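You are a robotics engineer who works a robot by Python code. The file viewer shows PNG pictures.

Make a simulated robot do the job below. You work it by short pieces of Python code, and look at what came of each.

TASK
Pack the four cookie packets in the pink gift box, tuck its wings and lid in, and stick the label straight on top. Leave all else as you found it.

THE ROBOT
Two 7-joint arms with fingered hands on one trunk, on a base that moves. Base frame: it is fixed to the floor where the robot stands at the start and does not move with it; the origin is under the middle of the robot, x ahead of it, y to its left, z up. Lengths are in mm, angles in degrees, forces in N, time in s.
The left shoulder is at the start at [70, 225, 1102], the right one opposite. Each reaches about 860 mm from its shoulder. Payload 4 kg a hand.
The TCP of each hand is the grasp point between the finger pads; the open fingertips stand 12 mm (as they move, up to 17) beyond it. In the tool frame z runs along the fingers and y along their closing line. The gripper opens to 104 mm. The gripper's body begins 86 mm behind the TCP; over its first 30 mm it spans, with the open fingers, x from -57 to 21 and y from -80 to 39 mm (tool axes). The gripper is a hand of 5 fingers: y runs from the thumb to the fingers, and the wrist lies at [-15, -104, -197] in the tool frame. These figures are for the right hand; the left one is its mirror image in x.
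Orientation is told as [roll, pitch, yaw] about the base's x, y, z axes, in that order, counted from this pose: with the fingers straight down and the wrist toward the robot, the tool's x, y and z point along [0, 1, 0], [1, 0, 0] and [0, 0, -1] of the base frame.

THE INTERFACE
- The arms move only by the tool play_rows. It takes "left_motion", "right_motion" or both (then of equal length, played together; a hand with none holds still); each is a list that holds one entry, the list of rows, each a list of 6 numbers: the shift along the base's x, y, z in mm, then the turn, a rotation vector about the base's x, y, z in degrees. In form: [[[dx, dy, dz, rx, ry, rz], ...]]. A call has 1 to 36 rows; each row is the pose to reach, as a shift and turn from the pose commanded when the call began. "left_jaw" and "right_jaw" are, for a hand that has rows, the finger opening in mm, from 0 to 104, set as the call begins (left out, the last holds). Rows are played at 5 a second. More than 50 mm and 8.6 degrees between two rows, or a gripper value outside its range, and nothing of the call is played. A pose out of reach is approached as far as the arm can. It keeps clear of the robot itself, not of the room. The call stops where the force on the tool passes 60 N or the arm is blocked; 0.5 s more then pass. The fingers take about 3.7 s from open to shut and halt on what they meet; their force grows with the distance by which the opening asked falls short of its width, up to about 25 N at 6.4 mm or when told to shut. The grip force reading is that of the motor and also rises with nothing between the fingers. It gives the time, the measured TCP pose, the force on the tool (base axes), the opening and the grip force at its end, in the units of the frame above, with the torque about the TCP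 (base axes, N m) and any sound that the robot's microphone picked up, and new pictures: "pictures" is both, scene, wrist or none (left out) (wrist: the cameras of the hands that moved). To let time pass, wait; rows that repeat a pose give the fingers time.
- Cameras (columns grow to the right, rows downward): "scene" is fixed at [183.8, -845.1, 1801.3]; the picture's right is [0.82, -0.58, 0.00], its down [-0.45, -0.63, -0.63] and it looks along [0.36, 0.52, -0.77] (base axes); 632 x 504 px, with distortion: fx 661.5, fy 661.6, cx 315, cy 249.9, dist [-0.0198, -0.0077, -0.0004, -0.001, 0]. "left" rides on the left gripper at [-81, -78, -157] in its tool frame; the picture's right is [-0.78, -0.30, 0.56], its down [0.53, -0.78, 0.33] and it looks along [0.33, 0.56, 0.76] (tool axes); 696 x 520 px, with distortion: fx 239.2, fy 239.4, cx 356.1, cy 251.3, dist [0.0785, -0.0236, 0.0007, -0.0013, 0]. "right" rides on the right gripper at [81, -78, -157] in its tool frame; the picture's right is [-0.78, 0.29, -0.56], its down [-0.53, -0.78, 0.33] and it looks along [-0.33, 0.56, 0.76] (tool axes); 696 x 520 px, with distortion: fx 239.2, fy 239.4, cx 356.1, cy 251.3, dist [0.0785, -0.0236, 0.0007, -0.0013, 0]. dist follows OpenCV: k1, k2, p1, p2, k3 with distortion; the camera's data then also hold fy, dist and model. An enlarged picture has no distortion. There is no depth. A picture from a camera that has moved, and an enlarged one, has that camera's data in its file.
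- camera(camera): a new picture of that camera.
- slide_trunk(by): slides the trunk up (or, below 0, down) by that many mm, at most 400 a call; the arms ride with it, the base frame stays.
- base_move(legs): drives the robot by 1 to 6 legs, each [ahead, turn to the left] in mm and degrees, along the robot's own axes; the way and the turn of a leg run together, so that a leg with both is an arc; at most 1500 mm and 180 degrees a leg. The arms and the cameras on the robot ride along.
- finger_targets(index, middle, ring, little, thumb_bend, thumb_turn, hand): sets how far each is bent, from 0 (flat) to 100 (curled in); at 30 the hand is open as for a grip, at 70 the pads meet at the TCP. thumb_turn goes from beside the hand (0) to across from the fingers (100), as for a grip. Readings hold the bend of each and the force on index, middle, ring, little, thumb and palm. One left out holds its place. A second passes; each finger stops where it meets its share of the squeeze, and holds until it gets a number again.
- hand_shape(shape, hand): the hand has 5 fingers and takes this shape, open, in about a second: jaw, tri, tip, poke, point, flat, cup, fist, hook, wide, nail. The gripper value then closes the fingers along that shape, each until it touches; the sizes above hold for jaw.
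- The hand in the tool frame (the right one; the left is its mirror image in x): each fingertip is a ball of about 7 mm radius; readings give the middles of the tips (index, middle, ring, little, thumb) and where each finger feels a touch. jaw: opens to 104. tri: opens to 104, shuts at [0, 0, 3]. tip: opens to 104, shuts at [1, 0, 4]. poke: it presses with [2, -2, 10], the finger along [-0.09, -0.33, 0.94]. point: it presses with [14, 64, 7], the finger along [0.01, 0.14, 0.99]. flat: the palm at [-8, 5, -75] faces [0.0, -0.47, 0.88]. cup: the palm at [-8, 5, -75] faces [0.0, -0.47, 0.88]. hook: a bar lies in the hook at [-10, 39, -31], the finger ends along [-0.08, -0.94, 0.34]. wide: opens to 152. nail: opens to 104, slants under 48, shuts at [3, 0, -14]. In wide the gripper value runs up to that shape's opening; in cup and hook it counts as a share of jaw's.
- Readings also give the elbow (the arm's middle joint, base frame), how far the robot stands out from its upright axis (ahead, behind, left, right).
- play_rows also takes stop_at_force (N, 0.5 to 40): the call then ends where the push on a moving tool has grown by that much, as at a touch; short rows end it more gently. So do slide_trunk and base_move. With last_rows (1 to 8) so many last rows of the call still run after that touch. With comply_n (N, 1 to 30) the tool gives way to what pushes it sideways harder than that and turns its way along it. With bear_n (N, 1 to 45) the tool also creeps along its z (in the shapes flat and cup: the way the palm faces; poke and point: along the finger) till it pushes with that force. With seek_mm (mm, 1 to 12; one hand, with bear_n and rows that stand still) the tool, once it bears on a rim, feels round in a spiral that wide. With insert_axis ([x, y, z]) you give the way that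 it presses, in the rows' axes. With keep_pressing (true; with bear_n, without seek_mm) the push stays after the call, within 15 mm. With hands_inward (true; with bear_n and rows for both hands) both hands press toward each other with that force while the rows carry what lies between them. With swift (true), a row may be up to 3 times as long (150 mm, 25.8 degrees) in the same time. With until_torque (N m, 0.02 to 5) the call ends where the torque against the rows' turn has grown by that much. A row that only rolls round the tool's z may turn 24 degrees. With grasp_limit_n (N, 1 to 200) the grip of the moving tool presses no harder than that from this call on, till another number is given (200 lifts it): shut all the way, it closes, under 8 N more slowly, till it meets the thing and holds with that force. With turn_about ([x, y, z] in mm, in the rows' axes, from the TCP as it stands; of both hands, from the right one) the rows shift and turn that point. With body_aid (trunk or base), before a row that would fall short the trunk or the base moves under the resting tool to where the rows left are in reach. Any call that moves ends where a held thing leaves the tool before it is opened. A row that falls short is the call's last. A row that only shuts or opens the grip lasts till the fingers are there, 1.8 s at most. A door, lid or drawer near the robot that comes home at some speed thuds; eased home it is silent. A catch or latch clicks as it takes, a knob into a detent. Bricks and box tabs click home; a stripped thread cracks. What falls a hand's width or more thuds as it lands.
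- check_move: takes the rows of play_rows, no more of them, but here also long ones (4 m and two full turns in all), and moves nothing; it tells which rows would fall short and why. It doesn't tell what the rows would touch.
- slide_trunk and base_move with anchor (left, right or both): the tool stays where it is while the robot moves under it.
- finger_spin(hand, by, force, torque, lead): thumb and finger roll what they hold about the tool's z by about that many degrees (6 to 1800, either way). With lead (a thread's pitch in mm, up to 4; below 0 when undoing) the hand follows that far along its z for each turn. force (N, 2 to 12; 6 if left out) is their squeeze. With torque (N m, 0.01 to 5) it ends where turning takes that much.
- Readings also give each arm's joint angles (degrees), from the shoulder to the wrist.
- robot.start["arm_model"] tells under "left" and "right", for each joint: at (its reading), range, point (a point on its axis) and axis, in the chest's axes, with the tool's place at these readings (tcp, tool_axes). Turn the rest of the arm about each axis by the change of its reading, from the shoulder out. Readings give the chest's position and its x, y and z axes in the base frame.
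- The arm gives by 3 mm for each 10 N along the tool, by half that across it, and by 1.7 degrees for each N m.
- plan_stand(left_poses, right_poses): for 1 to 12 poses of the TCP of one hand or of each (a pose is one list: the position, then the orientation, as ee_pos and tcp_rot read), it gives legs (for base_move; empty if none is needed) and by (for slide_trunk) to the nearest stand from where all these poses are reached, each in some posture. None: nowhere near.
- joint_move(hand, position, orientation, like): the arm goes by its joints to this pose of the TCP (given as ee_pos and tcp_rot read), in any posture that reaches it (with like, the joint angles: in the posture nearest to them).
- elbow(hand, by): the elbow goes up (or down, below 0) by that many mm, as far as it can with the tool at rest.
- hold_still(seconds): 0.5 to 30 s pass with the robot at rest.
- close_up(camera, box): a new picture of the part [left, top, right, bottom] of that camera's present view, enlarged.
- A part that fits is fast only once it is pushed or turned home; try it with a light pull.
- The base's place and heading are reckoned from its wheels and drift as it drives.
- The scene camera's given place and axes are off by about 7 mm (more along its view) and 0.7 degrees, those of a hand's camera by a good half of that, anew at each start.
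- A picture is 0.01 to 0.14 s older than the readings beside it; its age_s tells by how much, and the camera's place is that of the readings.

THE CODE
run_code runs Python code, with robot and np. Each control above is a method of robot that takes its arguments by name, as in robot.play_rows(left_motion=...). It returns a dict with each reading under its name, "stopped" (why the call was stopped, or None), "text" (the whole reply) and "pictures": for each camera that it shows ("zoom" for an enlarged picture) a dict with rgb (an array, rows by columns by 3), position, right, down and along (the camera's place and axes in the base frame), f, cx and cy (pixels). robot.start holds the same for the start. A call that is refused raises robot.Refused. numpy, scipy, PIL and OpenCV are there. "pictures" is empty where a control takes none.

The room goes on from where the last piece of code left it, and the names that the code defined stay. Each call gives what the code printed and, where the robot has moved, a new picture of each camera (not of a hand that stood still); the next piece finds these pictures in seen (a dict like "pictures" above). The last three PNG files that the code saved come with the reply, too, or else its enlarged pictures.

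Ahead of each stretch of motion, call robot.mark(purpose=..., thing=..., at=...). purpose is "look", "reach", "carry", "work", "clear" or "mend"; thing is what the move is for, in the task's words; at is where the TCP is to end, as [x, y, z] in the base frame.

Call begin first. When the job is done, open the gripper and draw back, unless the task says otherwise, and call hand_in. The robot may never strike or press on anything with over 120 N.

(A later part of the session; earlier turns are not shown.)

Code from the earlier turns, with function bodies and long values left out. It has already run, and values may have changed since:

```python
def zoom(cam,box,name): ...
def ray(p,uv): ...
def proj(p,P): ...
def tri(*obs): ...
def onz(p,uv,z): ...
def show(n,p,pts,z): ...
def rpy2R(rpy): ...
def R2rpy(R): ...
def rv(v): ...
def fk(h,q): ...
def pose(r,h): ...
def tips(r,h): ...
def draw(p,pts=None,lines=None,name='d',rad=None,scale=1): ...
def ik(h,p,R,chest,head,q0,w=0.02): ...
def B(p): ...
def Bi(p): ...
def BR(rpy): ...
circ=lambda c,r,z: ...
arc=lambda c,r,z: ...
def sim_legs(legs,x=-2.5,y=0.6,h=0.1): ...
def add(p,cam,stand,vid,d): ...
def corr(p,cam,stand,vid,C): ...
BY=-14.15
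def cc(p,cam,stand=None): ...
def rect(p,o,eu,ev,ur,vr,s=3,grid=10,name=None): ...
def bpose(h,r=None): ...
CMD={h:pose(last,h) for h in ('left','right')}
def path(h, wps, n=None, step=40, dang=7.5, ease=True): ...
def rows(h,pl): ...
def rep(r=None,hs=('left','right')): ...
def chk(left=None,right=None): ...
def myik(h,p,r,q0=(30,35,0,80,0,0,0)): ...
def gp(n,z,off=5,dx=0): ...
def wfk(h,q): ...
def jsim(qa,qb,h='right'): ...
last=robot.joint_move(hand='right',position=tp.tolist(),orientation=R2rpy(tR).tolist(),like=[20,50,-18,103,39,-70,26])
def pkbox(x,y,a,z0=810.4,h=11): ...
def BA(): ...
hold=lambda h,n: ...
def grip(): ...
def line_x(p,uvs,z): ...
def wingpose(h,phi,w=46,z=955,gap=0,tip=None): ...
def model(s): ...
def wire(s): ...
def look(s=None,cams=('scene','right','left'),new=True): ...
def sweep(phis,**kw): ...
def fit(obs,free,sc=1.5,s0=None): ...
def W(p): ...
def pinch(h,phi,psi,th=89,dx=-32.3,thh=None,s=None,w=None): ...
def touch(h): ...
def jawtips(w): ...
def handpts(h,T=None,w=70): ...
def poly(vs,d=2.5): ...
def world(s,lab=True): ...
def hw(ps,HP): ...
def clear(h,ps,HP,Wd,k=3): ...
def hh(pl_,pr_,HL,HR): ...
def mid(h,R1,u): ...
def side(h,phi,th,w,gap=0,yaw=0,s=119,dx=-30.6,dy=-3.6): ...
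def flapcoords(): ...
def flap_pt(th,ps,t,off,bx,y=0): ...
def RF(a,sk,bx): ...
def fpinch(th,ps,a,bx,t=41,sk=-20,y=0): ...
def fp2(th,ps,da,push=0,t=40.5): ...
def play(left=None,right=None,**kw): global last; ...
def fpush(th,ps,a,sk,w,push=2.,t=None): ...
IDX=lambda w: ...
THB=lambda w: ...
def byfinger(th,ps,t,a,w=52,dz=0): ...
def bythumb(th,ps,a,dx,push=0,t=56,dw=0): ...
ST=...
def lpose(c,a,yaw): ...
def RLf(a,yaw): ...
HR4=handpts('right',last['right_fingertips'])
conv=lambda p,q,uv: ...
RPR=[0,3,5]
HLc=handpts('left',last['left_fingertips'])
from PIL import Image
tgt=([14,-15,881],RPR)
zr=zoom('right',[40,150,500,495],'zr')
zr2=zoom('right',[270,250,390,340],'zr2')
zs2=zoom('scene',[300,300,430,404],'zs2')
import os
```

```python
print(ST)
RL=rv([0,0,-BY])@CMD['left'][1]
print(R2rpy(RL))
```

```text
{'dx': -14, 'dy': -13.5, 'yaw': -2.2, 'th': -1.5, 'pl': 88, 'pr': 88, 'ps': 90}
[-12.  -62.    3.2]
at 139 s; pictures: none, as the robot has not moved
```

```python
HL10=handpts('left',w=10)
Wd=world(ST,False)
P=model(ST)
for k in ('FLt','FRt','FLb','FRb'): print(k,np.round(P[k],1))
print(RL.round(2))
RL2=rv([0,8,0])@rv([0,0,0])@RL
print(R2rpy(RL2))
wp=[([-52,-23.2,901],RL),([-82,-23,903],RL),([-112,-23,890],RL2),([-113,-23,862],RL2),([-104.5,-23,850],RL2)]
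pl=path('left',wp,n=10)
for p in pl:
    print(Bi(p[0]).round(1),clear('left',p,HL10,Wd,4),hh(p,CMD['right'],HL10,HR4))
chk(left=pl)
for x in (0,-30,-50,-68):
    for y in (-2,-18,-34):
        print(x,y,hh(pl[-1],W(([x,y,884],RPR)),HL10,HR4))
```

```text
FLt [-84.5 104.8 874. ]
FRt [ -93.4 -126.   874. ]
FLb [-84.5 104.8 803. ]
FRb [ -93.4 -126.   803. ]
[[ 0.1  0.5  0.9]
 [ 1.   0.  -0.2]
 [-0.1  0.9 -0.5]]
[-11.2 -54.    2.6]
[-55.1 -23.2 901.5] [(5.8, 'front', 'th2'), (5.9, 'lid', 'th2'), (7.3, 'flap', 'th2'), (73.9, 'wL', 'little3')] (17, 'middle2', 'th1')
[-65.8 -23.1 902.5] [(4.4, 'front', 'th2'), (7.5, 'lid', 'th2'), (7.6, 'flap', 'th2'), (74.8, 'wL', 'little3')] (27, 'middle2', 'th1')
[-79.2 -23.  903. ] [(6.9, 'front', 'th3'), (9.8, 'lid', 'th3'), (10.0, 'flap', 'th3'), (75.6, 'wL', 'little3')] (40, 'middle2', 'th1')
[-91.8 -23.  901.9] [(7.4, 'front', 'th3'), (12.2, 'flap', 'th3'), (12.2, 'lid', 'th3'), (76.6, 'wL', 'little3')] (52, 'middle2', 'th1')
[-104.6  -23.   897.5] [(13.5, 'front', 'th3'), (19.3, 'flap', 'th3'), (19.3, 'lid', 'th3'), (73.7, 'table', 'th2')] (64, 'middle2', 'th1')
[-111.7  -23.   891. ] [(17.4, 'front', 'middle3'), (22.2, 'flap', 'middle3'), (22.2, 'lid', 'middle3'), (68.2, 'table', 'th3')] (72, 'middle2', 'th1')
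[-112.6  -23.   879.8] [(8.5, 'front', 'middle3'), (14.1, 'flap', 'middle3'), (14.1, 'lid', 'middle3'), (57.0, 'table', 'th3')] (76, 'middle2', 'th1')
[-113.   -23.   865.3] [(4.0, 'front', 'middle3'), (9.0, 'flap', 'middle3'), (9.0, 'lid', 'middle3'), (42.6, 'table', 'th3')] (81, 'middle2', 'th2')
[-110.4  -23.   856. ] [(0.8, 'front', 'middle2'), (6.0, 'flap', 'middle3'), (6.0, 'lid', 'middle3'), (33.2, 'table', 'th3')] (81, 'middle2', 'th2')
[-104.5  -23.   850. ] [(-5.9, 'front', 'middle2'), (-0.8, 'flap', 'middle2'), (-0.8, 'lid', 'middle2'), (27.3, 'table', 'th3')] (77, 'middle2', 'th2')
10 every row is in reach
left fingertips at the last pose, as now bent (base frame): [[492.0, -379.0, 851.0], [499.0, -365.0, 851.0], [501.0, -347.0, 849.0], [496.0, -329.0, 854.0], [487.0, -372.0, 842.0]]
0 -2 (61, 'ring2', 'th2')
0 -18 (61, 'middle2', 'th2')
0 -34 (64, 'middle2', 'th2')
-30 -2 (34, 'ring2', 'th2')
-30 -18 (34, 'middle2', 'th2')
-30 -34 (38, 'index2', 'th2')
-50 -2 (17, 'middle2', 'th2')
-50 -18 (17, 'middle2', 'th2')
-50 -34 (21, 'index2', 'th2')
-68 -2 (1, 'middle2', 'th2')
-68 -18 (3, 'middle2', 'th2')
-68 -34 (6, 'index2', 'th2')
at 139 s; pictures: scene
```

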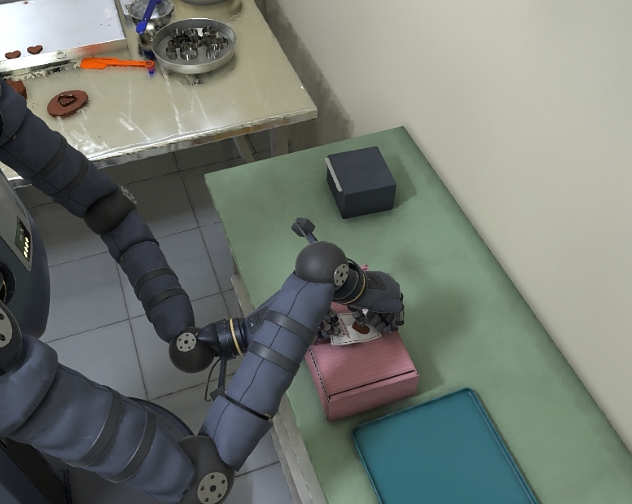

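```python
RL2=rv([0,0,-2])@RL
wp=[([-52,-23.2,901],RL),([-82,-23,903],RL),([-113,-22,890],RL2),([-116,-21,858],RL2),([-109,-20,836],RL2)]
pl=path('left',wp,n=10)
for p in pl:
    print(Bi(p[0]).round(1),clear('left',p,HL10,Wd,4),hh(p,CMD['right'],HL10,HR4))
chk(left=pl)
for x in (-50,-66):
    for y in (-2,-18,-34):
        print(x,y,hh(pl[-1],W(([x,y,884],RPR)),HL10,HR4))
pr=path('right',[([-66,-19,884],RPR)],n=8,ease=False)
chk(left=pl,right=hold('right',2)+pr)
```

```text
[-55.3 -23.2 901.6] [(5.8, 'front', 'th2'), (5.9, 'lid', 'th2'), (7.3, 'flap', 'th2'), (73.9, 'wL', 'little3')] (17, 'middle2', 'th1')
[-66.  -23.1 902.6] [(4.4, 'front', 'th2'), (7.6, 'flap', 'th2'), (7.6, 'lid', 'th2'), (74.9, 'wL', 'little3')] (27, 'middle2', 'th1')
[-79.8 -23.  903. ] [(7.1, 'front', 'th3'), (9.9, 'flap', 'th3'), (9.9, 'lid', 'th3'), (75.7, 'wL', 'little3')] (40, 'middle2', 'th1')
[-95.6 -22.7 900.7] [(7.9, 'front', 'th3'), (13.2, 'flap', 'th3'), (13.2, 'lid', 'th3'), (74.9, 'table', 'th2')] (56, 'middle2', 'th1')
[-110.5  -22.3  893.4] [(16.4, 'front', 'th3'), (22.0, 'flap', 'th3'), (22.0, 'lid', 'th3'), (67.7, 'table', 'th2')] (72, 'middle2', 'th1')
[-114.4  -21.6  883. ] [(13.6, 'front', 'middle3'), (19.0, 'flap', 'middle3'), (19.0, 'lid', 'middle3'), (57.2, 'table', 'th2')] (78, 'middle2', 'th1')
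[-115.8  -21.1  867.2] [(7.4, 'front', 'middle3'), (12.7, 'flap', 'middle3'), (12.7, 'lid', 'middle3'), (41.4, 'table', 'th2')] (86, 'middle2', 'th1')
[-115.6  -20.9  853.7] [(7.3, 'front', 'middle3'), (12.6, 'flap', 'middle3'), (13.1, 'lid', 'middle3'), (28.0, 'table', 'th2')] (89, 'middle2', 'th2')
[-112.5  -20.4  843.4] [(4.2, 'front', 'middle3'), (9.7, 'flap', 'middle3'), (10.4, 'lid', 'ring2'), (17.7, 'table', 'th2')] (89, 'middle2', 'th2')
[-109.  -20.  836.] [(0.7, 'front', 'middle3'), (6.5, 'flap', 'middle3'), (10.2, 'lid', 'ring2'), (10.3, 'table', 'th2')] (88, 'middle2', 'th2')
10 every row is in reach
left fingertips at the last pose, as now bent (base frame): [[488.0, -375.0, 838.0], [495.0, -361.0, 838.0], [498.0, -344.0, 836.0], [494.0, -325.0, 839.0], [484.0, -369.0, 828.0]]
-50 -2 (30, 'middle2', 'th3')
-50 -18 (31, 'middle2', 'th3')
-50 -34 (36, 'index2', 'th3')
-66 -2 (18, 'middle2', 'th3')
-66 -18 (19, 'middle2', 'th3')
-66 -34 (22, 'index2', 'th3')
10 every row is in reach
left fingertips at the last pose, as now bent (base frame): [[488.0, -375.0, 838.0], [495.0, -361.0, 838.0], [498.0, -344.0, 836.0], [494.0, -325.0, 839.0], [484.0, -369.0, 828.0]]
right fingertips at the last pose, as now bent (base frame): [[537.0, -373.0, 879.0], [535.0, -390.0, 879.0], [532.0, -406.0, 883.0], [534.0, -421.0, 895.0], [518.0, -376.0, 881.0]]
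at 139 s; pictures: scene
```

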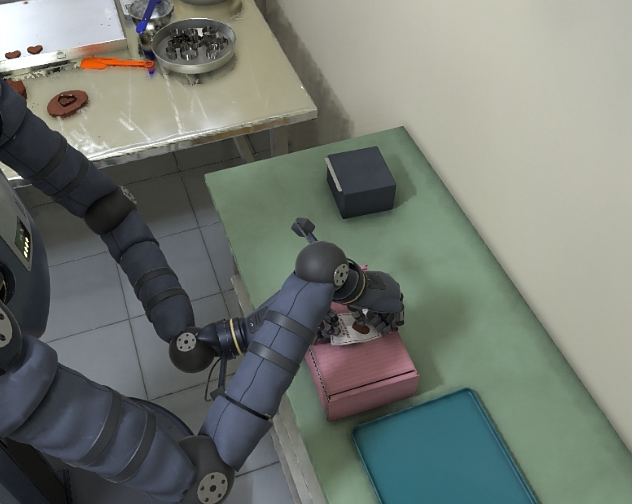

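```python
wp=[([-52,-23.2,901],RL),([-82,-23,903.5],RL),([-113,-22,890],RL2),([-116,-21,858],RL2),([-109,-20,838],RL2)]
pl=[W(([-49.5,-23.2,898.8],RL)),W(([-49.8,-23.2,899.8],RL))]+path('left',wp,n=10)
p0=Bi(CMD['right'][0]);print(p0)
pr=[W((p0+[0,0,-1.5],RPR)),W((p0+[0,0,-2.5],RPR))]
robot.mark(purpose='clear',thing='label',at=B(wp[-1][0]).tolist())
play(left=pl,right=pr,left_jaw=10,pictures='both')
print(touch('right'),touch('left'))
zr=zoom('right',[40,150,500,495],'zr')
rect(cc(zr,'right'),[0,0,876],[0,-1,0],[1,0,0],[-115,140],[-100,75],s=4,name='rr')
zs=zoom('scene',[280,280,440,408],'zs')
```

```text
[ 15.7 -14.9 887.3]
t 143.4 stopped stopped in row 12 (left hand): the force on the tool passed its limit at 62 N (the readings are from after the stop); the commanded pose is now the measured one {'left_touch': [None, None, None, None, [-0.9, -21.0, -8.3]], 'right_touch': [None, None, None, None, [4.5, -13.0, 12.2]], "left joints allow a turn about the tool's z of": [170.0, -20.0], "right joints allow a turn about the tool's z of": [80.0, -140.0], 'stops so far': '1, the hardest at 62 N', 'stopped in row 12 (left hand)': 'the force on the tool passed its limit at 62 N (the readings are from after the stop); the commanded pose is now the measured one'}
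  left [-117.7  -22.5  888.5] [-16.7 -62.7   4.9] F [-0.1  3.5 25.2] w 11.6 gf 0.1 ff [0.0, 0.0, 0.0, 0.0, 25.9, 0.0] 
    q [21.4, 2.9, -85.8, 85.7, -80.3, -77.3, 105.4] el [-372.1  329.7  927. ] 
    tips [[-5.4, 8.4, 3.1], [11.1, 10.7, 3.2], [27.5, 10.7, -0.3], [43.4, 12.9, -12.0], [-2.8, -9.5, 0.7]]
  right [ 13.3 -14.3 885.1] [-0.3  2.9  4.9] F [-0.6 -0.   0.9] w 4.8 gf 0.2 ff [0.0, 0.1, 0.1, 0.0, 0.3, 0.0] 
    q [34.3, 19.4, -36.5, 97.2, 18.3, -84.0, 31.7] el [-307.2 -216.8  981.4] 
    tips [[6.1, 9.2, 3.7], [-10.6, 9.2, 4.2], [-26.6, 8.5, 0.6], [-41.2, 12.0, -12.2], [0.0, -9.9, 2.7]]
[None, None, None, None, [-0.7, -11.0, 873.5]] [None, None, None, None, [-134.7, -22.5, 873.6]]
at 144 s; hardest force stop 62 N; pictures: scene, left, zr.png, rr.png, zs.png
```

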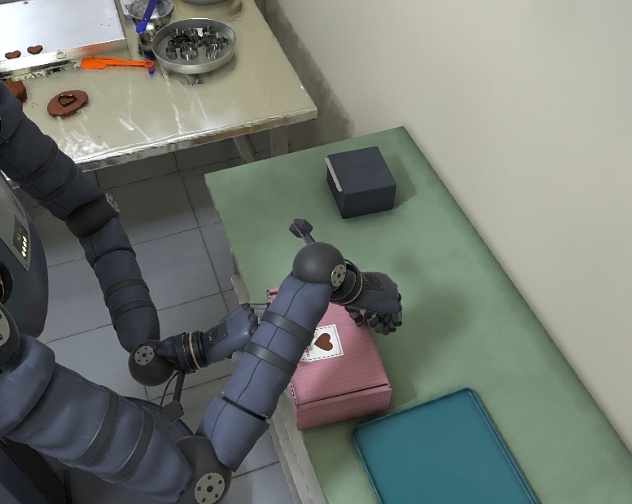

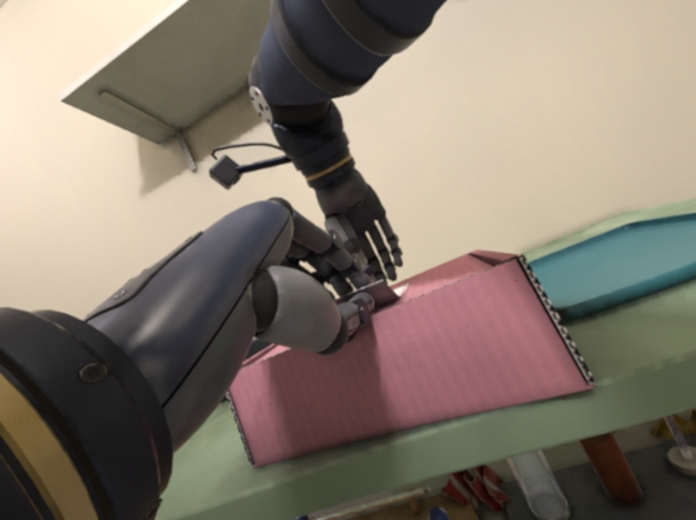

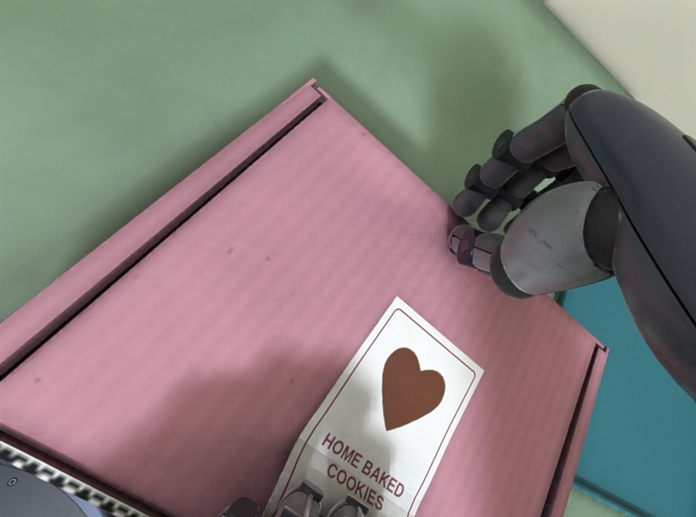

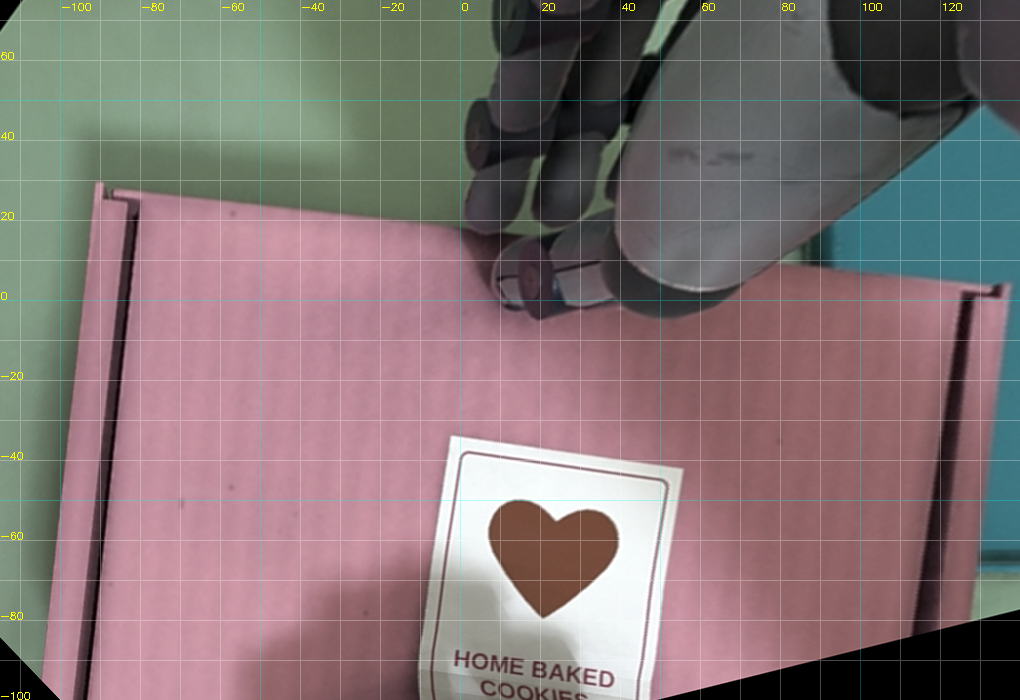

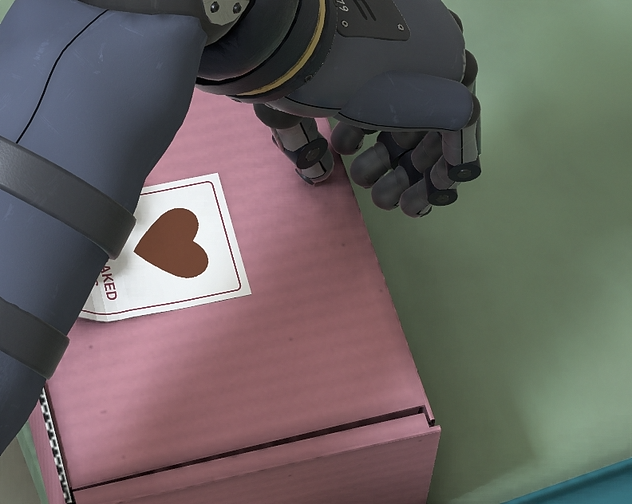

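```python
print(last['text'])
r=robot.camera(camera='right');pr_=r['pictures']['right']
Image.fromarray(pr_['rgb']).save('r.png')
zl=zoom('left',[300,245,430,342],'zl')
zr=zoom('right',[180,310,420,490],'zr')
```

```text
t: 143.4
left_ee_pos: [477.8, -368.3, 888.5]
left_tcp_rot: [-16.7, -62.7, -9.2]
left_wrist_force: [0.8, 3.4, 25.2]
left_moment: [0.19, 0.38, -0.1]
left_gripper_width: 11.6
left_grip_force: 0.1
left_shape: jaw
left_bend: [70.0, 67.0, 68.0, 67.0, 65.0, 100.0]
left_finger forces: [0.0, 0.0, 0.0, 0.0, 25.9, 0.0]
left_fingertips: [[-5.4, 8.4, 3.1], [11.1, 10.7, 3.2], [27.5, 10.7, -0.3], [43.4, 12.9, -12.0], [-2.8, -9.5, 0.7]]
left_touch: [-, -, -, -, [-0.9, -21.0, -8.3]]
left_joint angles: [21.4, 2.9, -85.8, 85.7, -80.3, -77.3, 105.4]
left_elbow: [317.2, 35.4, 927.0]
right_ee_pos: [606.8, -392.3, 885.1]
right_tcp_rot: [-0.3, 2.9, -9.2]
right_wrist_force: [-0.6, 0.1, 0.9]
right_moment: [-0.01, 0.0, -0.01]
right_gripper_width: 4.8
right_grip_force: 0.2
right_shape: jaw
right_bend: [69.0, 68.0, 69.0, 68.0, 68.0, 100.0]
right_finger forces: [0.0, 0.1, 0.1, 0.0, 0.3, 0.0]
right_fingertips: [[6.1, 9.2, 3.7], [-10.6, 9.2, 4.2], [-26.6, 8.5, 0.6], [-41.2, 12.0, -12.2], [0.0, -9.9, 2.7]]
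right_touch: [-, -, -, -, [4.5, -13.0, 12.2]]
right_joint angles: [34.3, 19.4, -36.5, 97.2, 18.3, -84.0, 31.7]
right_elbow: [246.5, -510.3, 981.4]
left joints allow a turn about the tool's z of: [170.0, -20.0]
right joints allow a turn about the tool's z of: [80.0, -140.0]
trunk travel left (down, up): [-729.0, 211.0]
robot x, y, heading: [74.4, -126.2, -15.2]
stands out: [633.0, 270.0, 308.0, 398.0]
chest position: [75.5, -124.1, 1232.5]
chest axes: [[0.9656, -0.2601, 0.002], [0.2601, 0.9656, -0.0013], [-0.0016, 0.0018, 1.0]]
stops so far: 1, the hardest at 62 N
stopped in row 12 (left hand): the force on the tool passed its limit at 62 N (the readings are from after the stop); the commanded pose is now the measured one
at 144 s; pictures: r.png, zl.png, zr.png
```

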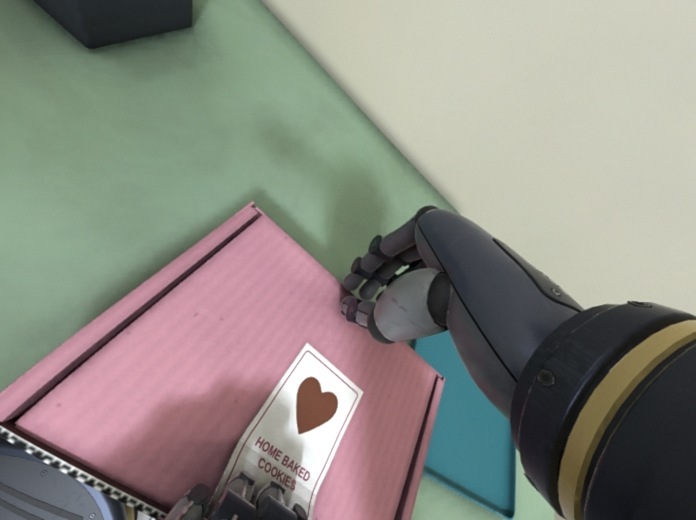

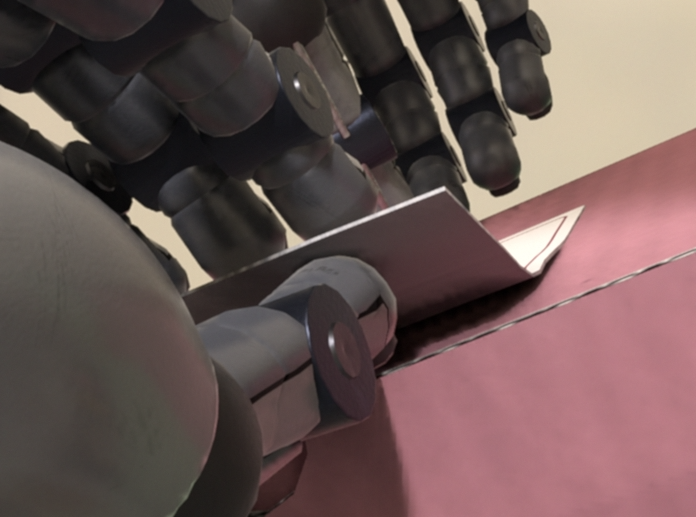

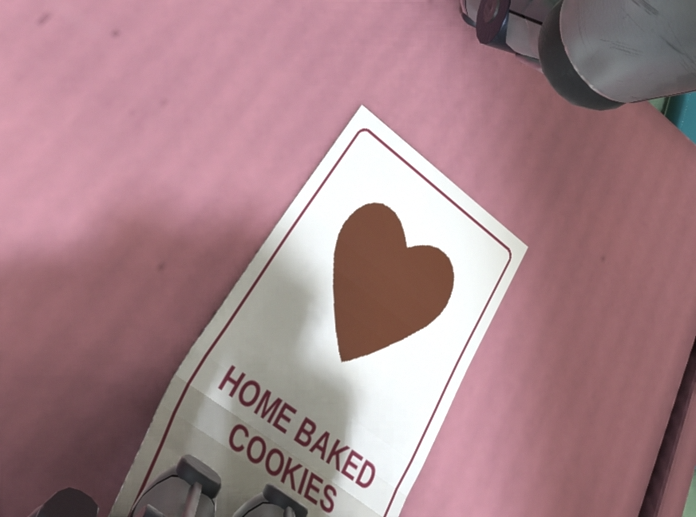

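```python
pc=cc(pr_,'right')
zr=zoom('right',[0,170,466,519],'zr')
rect(cc(zr,'right'),[0,0,876],[0,-1,0],[1,0,0],[-125,145],[-155,45],s=4,name='rr')
zs=zoom('scene',[230,275,430,435],'zs')
rect(cc(zs,'scene'),[0,0,876],[0,-1,0],[1,0,0],[-125,145],[-155,45],s=4,name='rs')
os.remove('zr.png')
```

```text
at 144 s; pictures: rr.png, zs.png, rs.png
```

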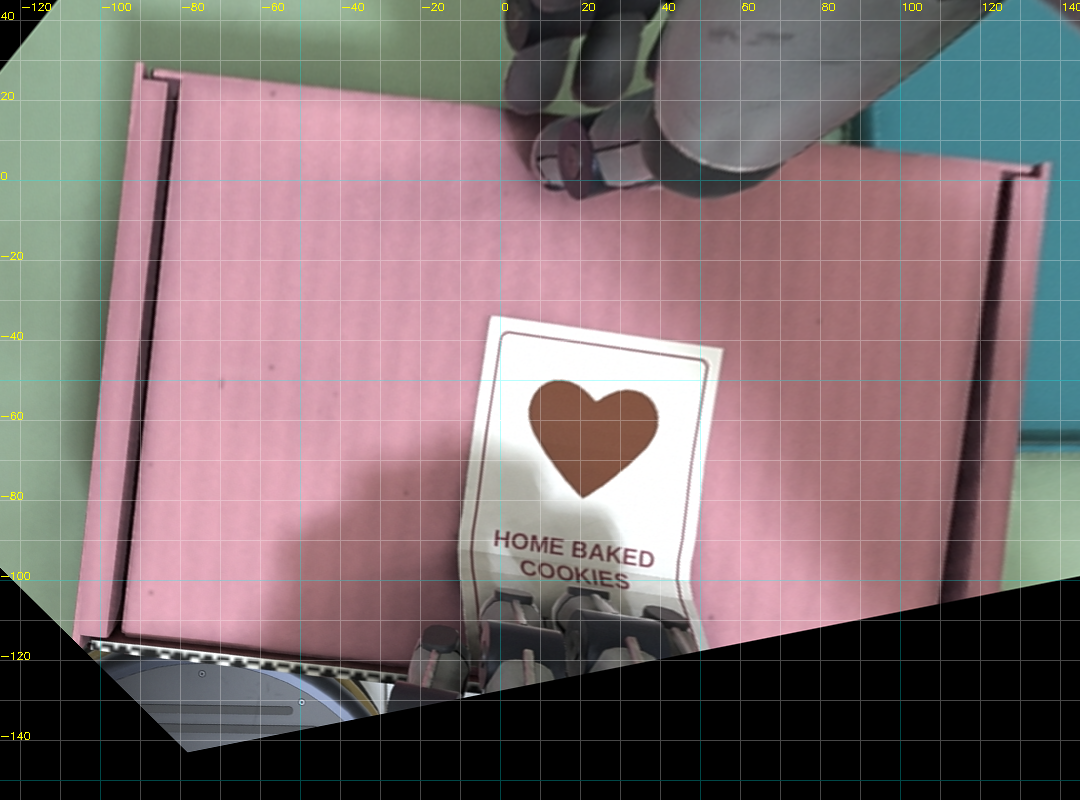

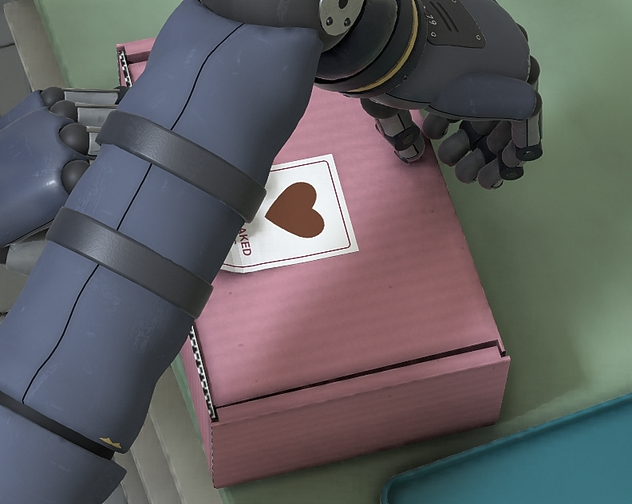

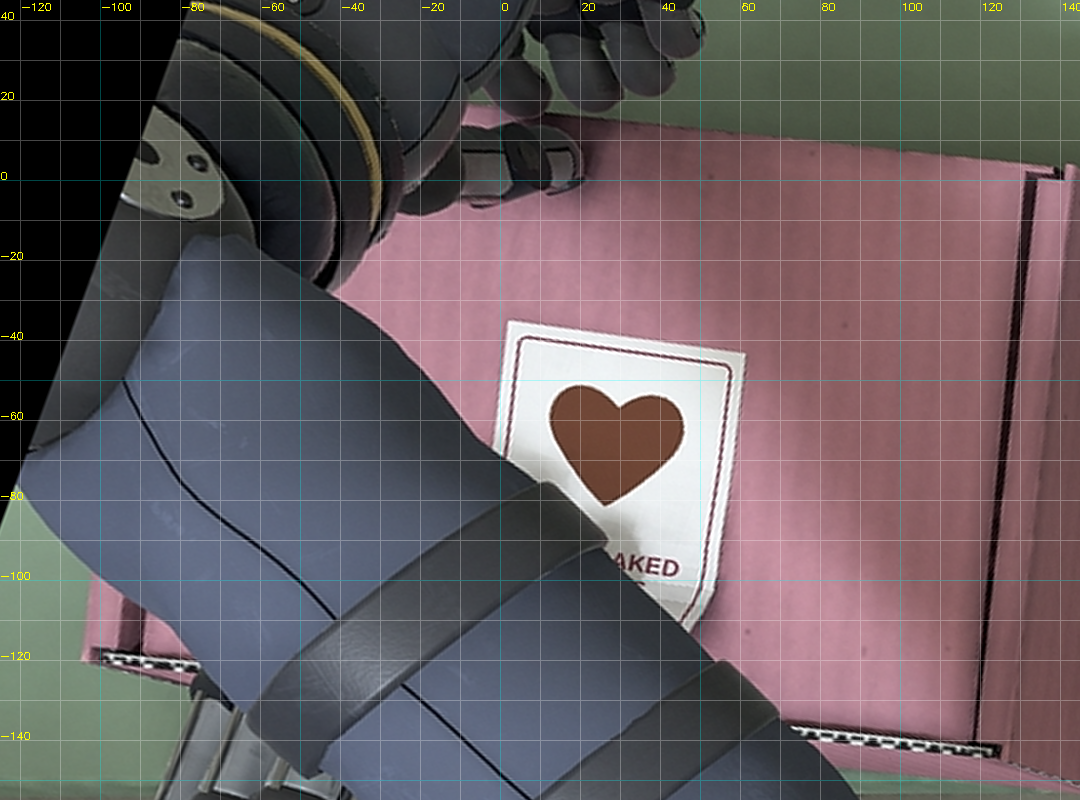

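```python
r=robot.camera(camera='left');print(r['text'][:500]);print(list(r.keys())[:12])
ST.update(dx=-59,dy=-17,yaw=-6.3)
Wd=world(ST,False)
PE=[(-112,897),(-103,912),(-92,928),(-80,946),(-76,954)]
for rp in (([13,-14,885],RPR),([-15,-20,884],RPR),([-15,-20,884],[0,15,5]),([-60,-85,884],RPR),([-60,-85,884],[0,3,30]),([-50,-85,884],[0,3,45]),([-40,-85,884],[0,10,15])):
    print(rp,[hh(W(([x,-24,z],RL)),W(rp),HLc,HR4) for x,z in PE])
```

```text
taken
['stopped', 'text', 'taken', 'pictures']
([13, -14, 885], [0, 3, 5]) [(75, 'middle2', 'th1'), (64, 'middle2', 'th1'), (47, 'middle1', 'flange'), (27, 'middle1', 'flange'), (19, 'middle1', 'flange')]
([-15, -20, 884], [0, 3, 5]) [(47, 'middle2', 'th1'), (36, 'middle2', 'th1'), (24, 'middle3', 'th1'), (13, 'middle1', 'palm'), (6, 'middle2', 'palm')]
([-15, -20, 884], [0, 15, 5]) [(58, 'middle3', 'th2'), (47, 'middle2', 'th1'), (35, 'middle3', 'th1'), (24, 'middle3', 'th1'), (22, 'middle3', 'th1')]
([-60, -85, 884], [0, 3, 5]) [(44, 'index2', 'th1'), (37, 'index2', 'th1'), (24, 'middle1', 'cam'), (6, 'palm', 'cam'), (-1, 'palm', 'cam')]
([-60, -85, 884], [0, 3, 30]) [(54, 'index3', 'th2'), (45, 'palm', 'cam'), (32, 'palm', 'cam'), (22, 'palm', 'cam'), (19, 'palm', 'cam')]
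([-50, -85, 884], [0, 3, 45]) [(61, 'index3', 'index2'), (53, 'index3', 'index1'), (42, 'index3', 'index1'), (30, 'index3', 'palm'), (25, 'index3', 'palm')]
([-40, -85, 884], [0, 10, 15]) [(61, 'index3', 'th2'), (53, 'index3', 'th1'), (38, 'palm', 'cam'), (17, 'palm', 'cam'), (8, 'palm', 'cam')]
at 144 s; pictures: none, as the robot has not moved
```

```python
robot.mark(purpose='mend',thing='label',at=B([-110,-23,901]).tolist())
play(left=path('left',[([-116,-22.5,894],RL2),([-110,-23,901],RL2)],n=5),left_jaw=0,pictures='none')
print(touch('left'),touch('right'))
zr=zoom('right',[0,170,466,519],'zr')
rect(cc(zr,'right'),[0,0,874],[0,-1,0],[1,0,0],[-125,145],[-155,45],s=4,name='rr')
zs=zoom('scene',[230,275,430,435],'zs')
zl=zoom('left',[300,245,460,365],'zl')
os.remove('zr.png')
```

```text
t 145.0 stopped None {'left_touch': [[-4.4, 0.4, 0.0], [10.7, 0.2, 1.0], [27.0, -0.3, -1.7], None, [-1.8, -1.0, 3.4]], 'right_touch': [None, None, None, None, [2.9, -13.1, 12.1]], "left joints allow a turn about the tool's z of": [170.0, -20.0], 'stops so far': '1, the hardest at 62 N'}
  left [-109.3  -24.3  891.2] [-10.3 -61.8  -0.2] F [-2.3 -1.5  0.6] w 2.7 gf 7.8 ff [3.5, 1.0, 0.9, 0.1, 6.2, 0.0] 
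    q [22.1, 3.0, -84.7, 87.0, -78.0, -76.0, 101.1] el [-363.7  335.   928.5] 
    tips [[-5.9, 5.0, 3.1], [10.6, 5.7, 4.0], [27.9, 4.9, -0.4], [42.9, 1.5, -11.9], [-1.2, -6.2, 0.6]]
[[-109.8, -28.7, 891.9], [-106.6, -14.0, 890.0], [-106.6, 2.5, 889.4], None, [-107.1, -26.7, 888.9]] [None, None, None, None, [1.2, -14.6, 873.9]]
at 145 s; pictures: scene, left, rr.png, zs.png, zl.png
```

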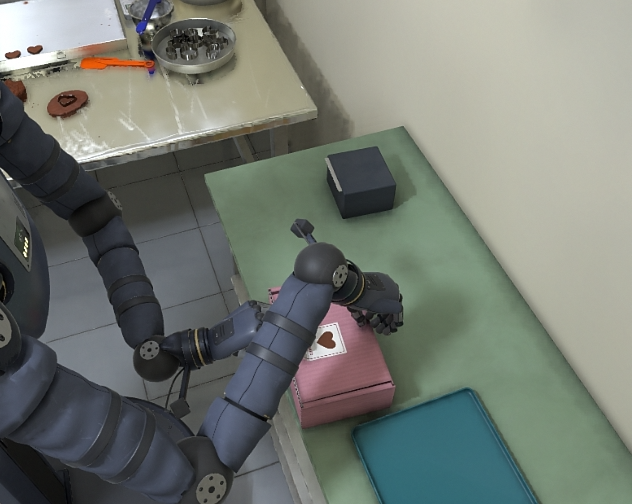

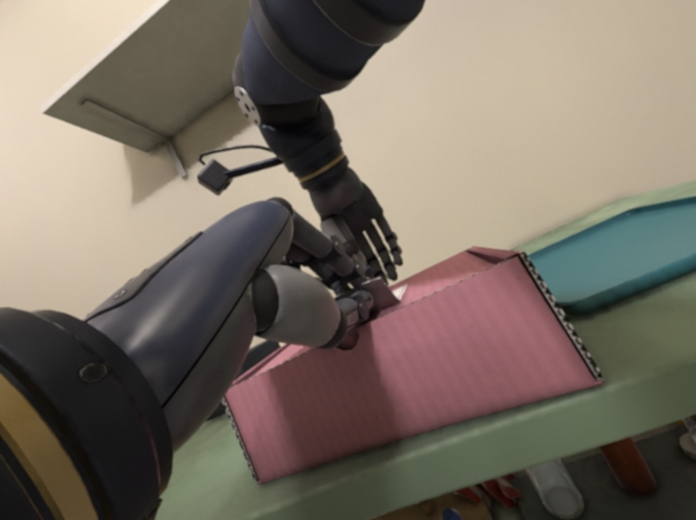

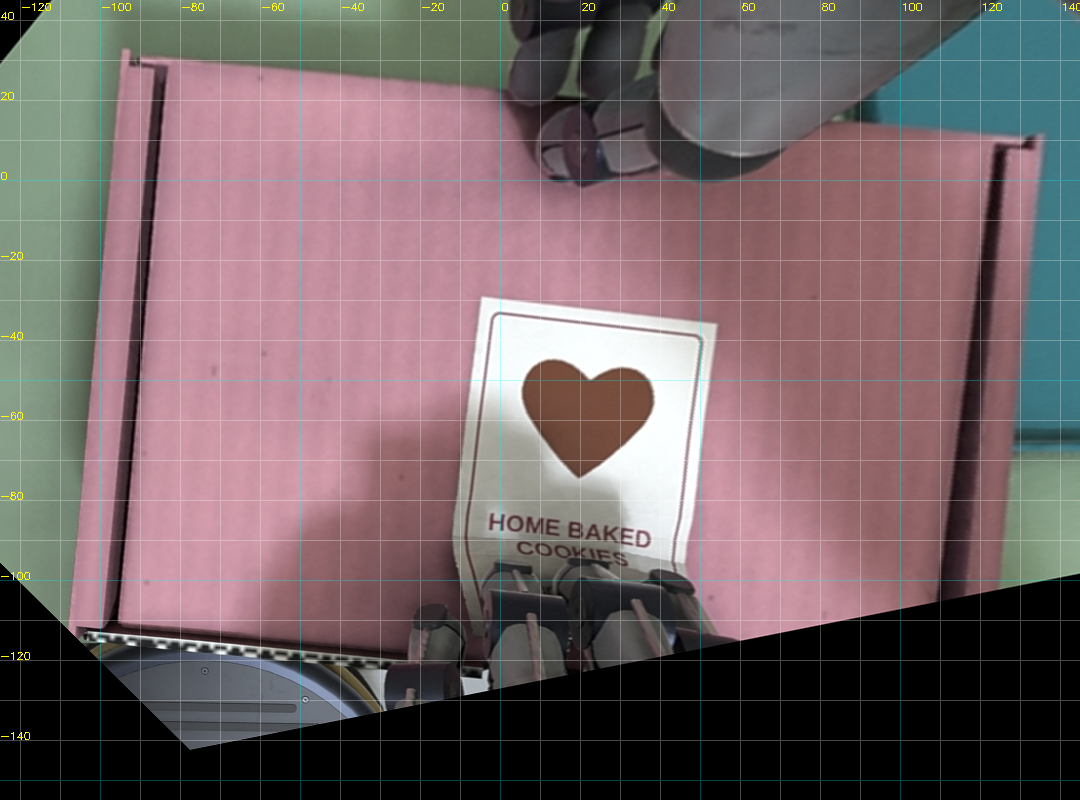

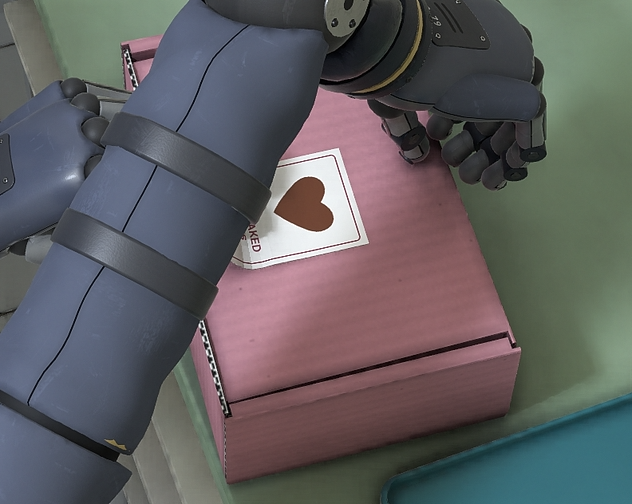

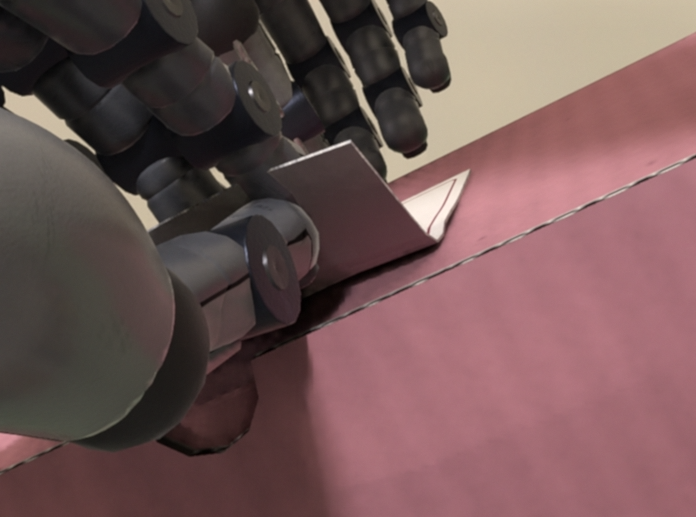

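```python
print(bpose('left'),bpose('right'),last['right_wrist_force'],last['right_finger forces'])
CMD['left']=pose(last,'left');CMD['right']=pose(last,'right')
RL3=rv([0,0,-BY])@CMD['left'][1]
ST.update(dx=-54.5,dy=-14.5,yaw=-5.2)
Wd=world(ST,False)
PE=[(-109,891),(-103,905),(-95,922),(-88,935),(-70,940),(-80,900)]
for rp in (([-65,-80,884],RPR),([-65,-80,884],[10,3,5]),([-65,-80,884],[10,3,15]),([-65,-80,884],[0,3,20]),([-65,-80,884],[12,6,20])):
    print(rp,[hh(W(([x,-22,z],RL3)),W(rp),HLc,HR4) for x,z in PE],clear('right',W(rp),HR4,Wd,2))
RH=[8,3,15]
pr=path('right',[([13,-15,895],RPR),([-25,-55,902],[4,3,10]),([-62,-78,896],RH),([-65,-80,886],RH)],n=7)
for p in pr: print(Bi(p[0]).round(1),clear('right',p,HR4,Wd,2),hh(CMD['left'],p,HLc,HR4))
chk(right=pr)
```

```text
(array([-109.3,  -24.3,  891.2]), array([-10.3, -61.8,  -0.2])) (array([ 15.1, -16.3, 885.3]), array([-0.2,  3. ,  4.9])) [0.2, 0.5, 2.6] [0.0, 0.1, 0.0, 0.0, 2.2, 0.0]
([-65, -80, 884], [0, 3, 5]) [(40, 'index3', 'th2'), (34, 'index2', 'th1'), (29, 'middle1', 'cam'), (17, 'palm', 'cam'), (16, 'palm', 'cam'), (31, 'index1', 'th1')] [(-2.4, 'lid', 'middle3'), (7.4, 'wR', 'ring3')]
([-65, -80, 884], [10, 3, 5]) [(42, 'index3', 'th2'), (41, 'index3', 'th2'), (39, 'index2', 'th1'), (29, 'palm', 'cam'), (27, 'palm', 'cam'), (39, 'index3', 'index3')] [(-4.1, 'lid', 'middle3'), (5.5, 'wR', 'ring3')]
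([-65, -80, 884], [10, 3, 15]) [(46, 'index3', 'th2'), (44, 'index3', 'th2'), (44, 'index2', 'th1'), (34, 'palm', 'cam'), (34, 'palm', 'cam'), (36, 'index3', 'index2')] [(-4.2, 'lid', 'middle3'), (6.2, 'wR', 'little3')]
([-65, -80, 884], [0, 3, 20]) [(45, 'index3', 'th2'), (41, 'index2', 'th1'), (30, 'palm', 'cam'), (20, 'palm', 'cam'), (24, 'palm', 'cam'), (32, 'index3', 'index2')] [(-2.4, 'lid', 'middle3'), (10.9, 'wR', 'ring3')]
([-65, -80, 884], [12, 6, 20]) [(48, 'index3', 'th2'), (46, 'index3', 'th2'), (47, 'index3', 'th2'), (44, 'palm', 'cam'), (37, 'index3', 'index1'), (34, 'index3', 'index2')] [(-5.0, 'lid', 'middle3'), (4.4, 'wR', 'little3')]
[ 12.5 -15.2 895.5] [(8.0, 'lid', 'index3'), (8.5, 'back', 'middle3')] (76, 'middle2', 'th1')
[  4.  -23.9 899.1] [(10.8, 'lid', 'middle3'), (12.3, 'back', 'middle3')] (70, 'middle2', 'th1')
[-11.8 -42.2 901.5] [(13.2, 'lid', 'middle3'), (20.6, 'back', 'middle3')] (62, 'middle2', 'th2')
[-29.3 -58.1 901.9] [(13.8, 'lid', 'middle3'), (27.9, 'back', 'ring2')] (53, 'index3', 'th2')
[-49.  -70.3 900. ] [(12.1, 'lid', 'middle3'), (25.7, 'wR', 'ring3')] (46, 'index3', 'th2')
[-61.5 -77.7 896.4] [(8.4, 'lid', 'middle3'), (17.2, 'wR', 'ring3')] (45, 'index3', 'th2')
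[-65. -80. 886.] [(-1.9, 'lid', 'middle3'), (8.9, 'wR', 'ring3')] (43, 'index3', 'th2')
7 every row is in reach
right fingertips at the last pose, as now bent (base frame): [[523.0, -430.0, 881.0], [523.0, -447.0, 878.0], [524.0, -463.0, 880.0], [528.0, -479.0, 890.0], [505.0, -436.0, 882.0]]
at 145 s; pictures: scene
```

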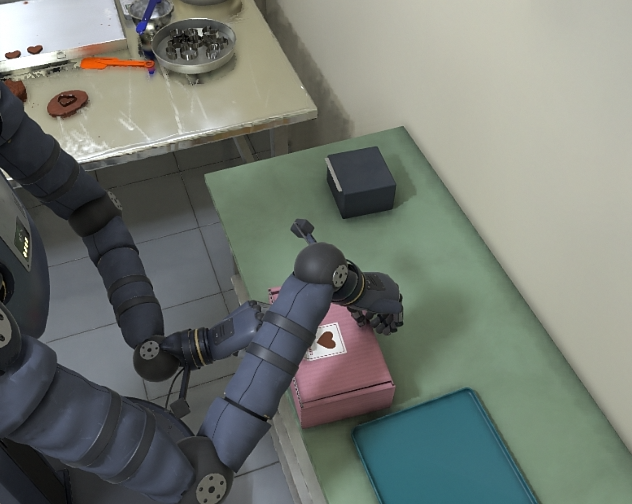

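```python
RH=[5,3,8]
pr=path('right',[([13,-16,895],RPR),([-25,-53,901],[3,3,7]),([-65,-75,895],RH),([-68,-77,886],RH)],n=7)
robot.mark(purpose='mend',thing='gift box',at=B([-68,-77,884]).tolist())
play(right=pr)
play(right=hold('right',3),bear_n=6,keep_pressing=True)
print(touch('right'))
robot.mark(purpose='mend',thing='label',at=B([-88,-25,935]).tolist())
CMD['left']=pose(last,'left')
play(left=path('left',[([-102.5,-25,906],RL3)],n=5,ease=False),stop_at_force=4)
rep(last,['right']);print(touch('left'),touch('right'))
def views(zl=[300,245,460,365]):
    global zr,zs
    zr=zoom('right',[60,130,480,445],'zr');os.remove('zr.png')
    rect(cc(zr,'right'),[0,0,874],[0,-1,0],[1,0,0],[-125,145],[-155,45],s=4,name='rr')
    zs=zoom('scene',[230,275,430,435],'zs')
    zoom('left',zl,'zl')
views()
```

```text
t 146.9 stopped None {'left_touch': [[-4.3, 1.8, 2.2], [11.0, -0.9, 2.2], [26.3, -1.0, -2.4], None, [-1.9, -0.4, 3.0]], "right joints allow a turn about the tool's z of": [70.0, -210.0], 'stops so far': '1, the hardest at 62 N'}
  right [-68.3 -77.2 885.1] [4.8 2.9 7.9] F [-0.7 -0.7  0.4] w 4.3 gf 0.0 ff [0.1, 0.2, 0.0, 0.1, 0.1, 0.1] 
    q [19.0, 33.5, -26.3, 116.1, 28.9, -81.7, 30.0] el [-395.1 -287.4  974.5] 
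    tips [[6.1, 9.2, 3.7], [-11.8, 8.8, 3.2], [-26.6, 8.5, 0.6], [-41.2, 12.0, -12.2], [0.0, -10.0, 2.7]]
t 148.0 stopped None {'left_mean force': [-0.76, -0.22, 0.59], 'left_touch': [[-4.2, 1.2, 1.2], [12.2, 0.3, 4.1], None, None, [-1.9, -1.0, 4.0]], 'right_mean force': [1.36, -0.39, 4.34], 'right_still pressing with': 6, 'right_touch': [[1.4, 10.1, 12.3], [-14.9, 5.9, 12.2], None, None, None], "right joints allow a turn about the tool's z of": [70.0, -210.0], 'stops so far': '1, the hardest at 62 N'}
  right [-67.9 -77.2 884.6] [4.6 2.6 7.8] F [ 1.7 -0.4  7. ] w 3.3 gf 0.1 ff [1.6, 5.1, 0.0, 0.0, 0.1, 0.0] 
    q [18.9, 33.5, -26.4, 116.0, 28.5, -81.3, 29.9] el [-396.  -289.9  972.9] 
    tips [[6.1, 9.2, 3.7], [-10.6, 8.3, 3.3], [-26.6, 8.5, 0.6], [-41.2, 12.0, -12.2], [0.0, -10.0, 2.7]]
[[-58.8, -73.6, 872.0], [-60.8, -90.3, 871.0], None, None, None]
t 149.5 stopped None {'left_touch': [[-3.9, 1.6, 3.1], [11.0, -0.5, 3.1], None, None, [-1.1, -0.1, 3.4]], 'right_still pressing with': 6, 'right_touch': [None, [-16.3, 6.3, 12.5], None, None, None], "left joints allow a turn about the tool's z of": [160.0, -20.0], 'stops so far': '1, the hardest at 62 N'}
  left [-101.9  -26.2  906.2] [-10.4 -61.8   0.1] F [ 0.3 -0.9  0.4] w 0.0 gf 8.0 ff [4.8, 1.4, 0.1, 0.0, 6.5, 0.0] 
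    q [22.8, 3.0, -83.6, 88.9, -76.9, -75.4, 98.8] el [-363.2  329.8  926.5] 
    tips [[-6.8, 4.9, 4.8], [11.9, 3.5, 4.6], [28.2, 3.2, 0.3], [42.9, 1.5, -11.9], [-1.1, -6.2, 2.4]]
t 149.5 stopped None {'left_touch': [[-3.9, 1.6, 3.1], [11.0, -0.5, 3.1], None, None, [-1.1, -0.1, 3.4]], 'right_still pressing with': 6, 'right_touch': [None, [-16.3, 6.3, 12.5], None, None, None], "left joints allow a turn about the tool's z of": [160.0, -20.0], 'stops so far': '1, the hardest at 62 N'}
  right [-68.2 -76.8 885.3] [4.7 2.6 7.9] F [-0.3 -0.4  4.8] w 3.2 gf 0.0 ff [0.1, 6.0, 0.0, 0.0, 0.0, 0.0] 
    q [18.9, 33.5, -26.4, 116.2, 28.5, -81.6, 30.0] el [-394.  -286.7  975.1] 
    tips [[6.5, 9.5, 3.5], [-11.2, 7.3, 4.5], [-26.6, 8.5, 0.6], [-41.2, 12.0, -12.2], [0.0, -10.0, 2.7]]
[[-99.1, -30.6, 906.5], [-97.7, -15.9, 903.4], None, None, [-99.2, -27.9, 904.6]] [None, [-60.5, -91.1, 871.2], None, None, None]
at 150 s; pictures: scene, right, left, rr.png, zs.png, zl.png
```

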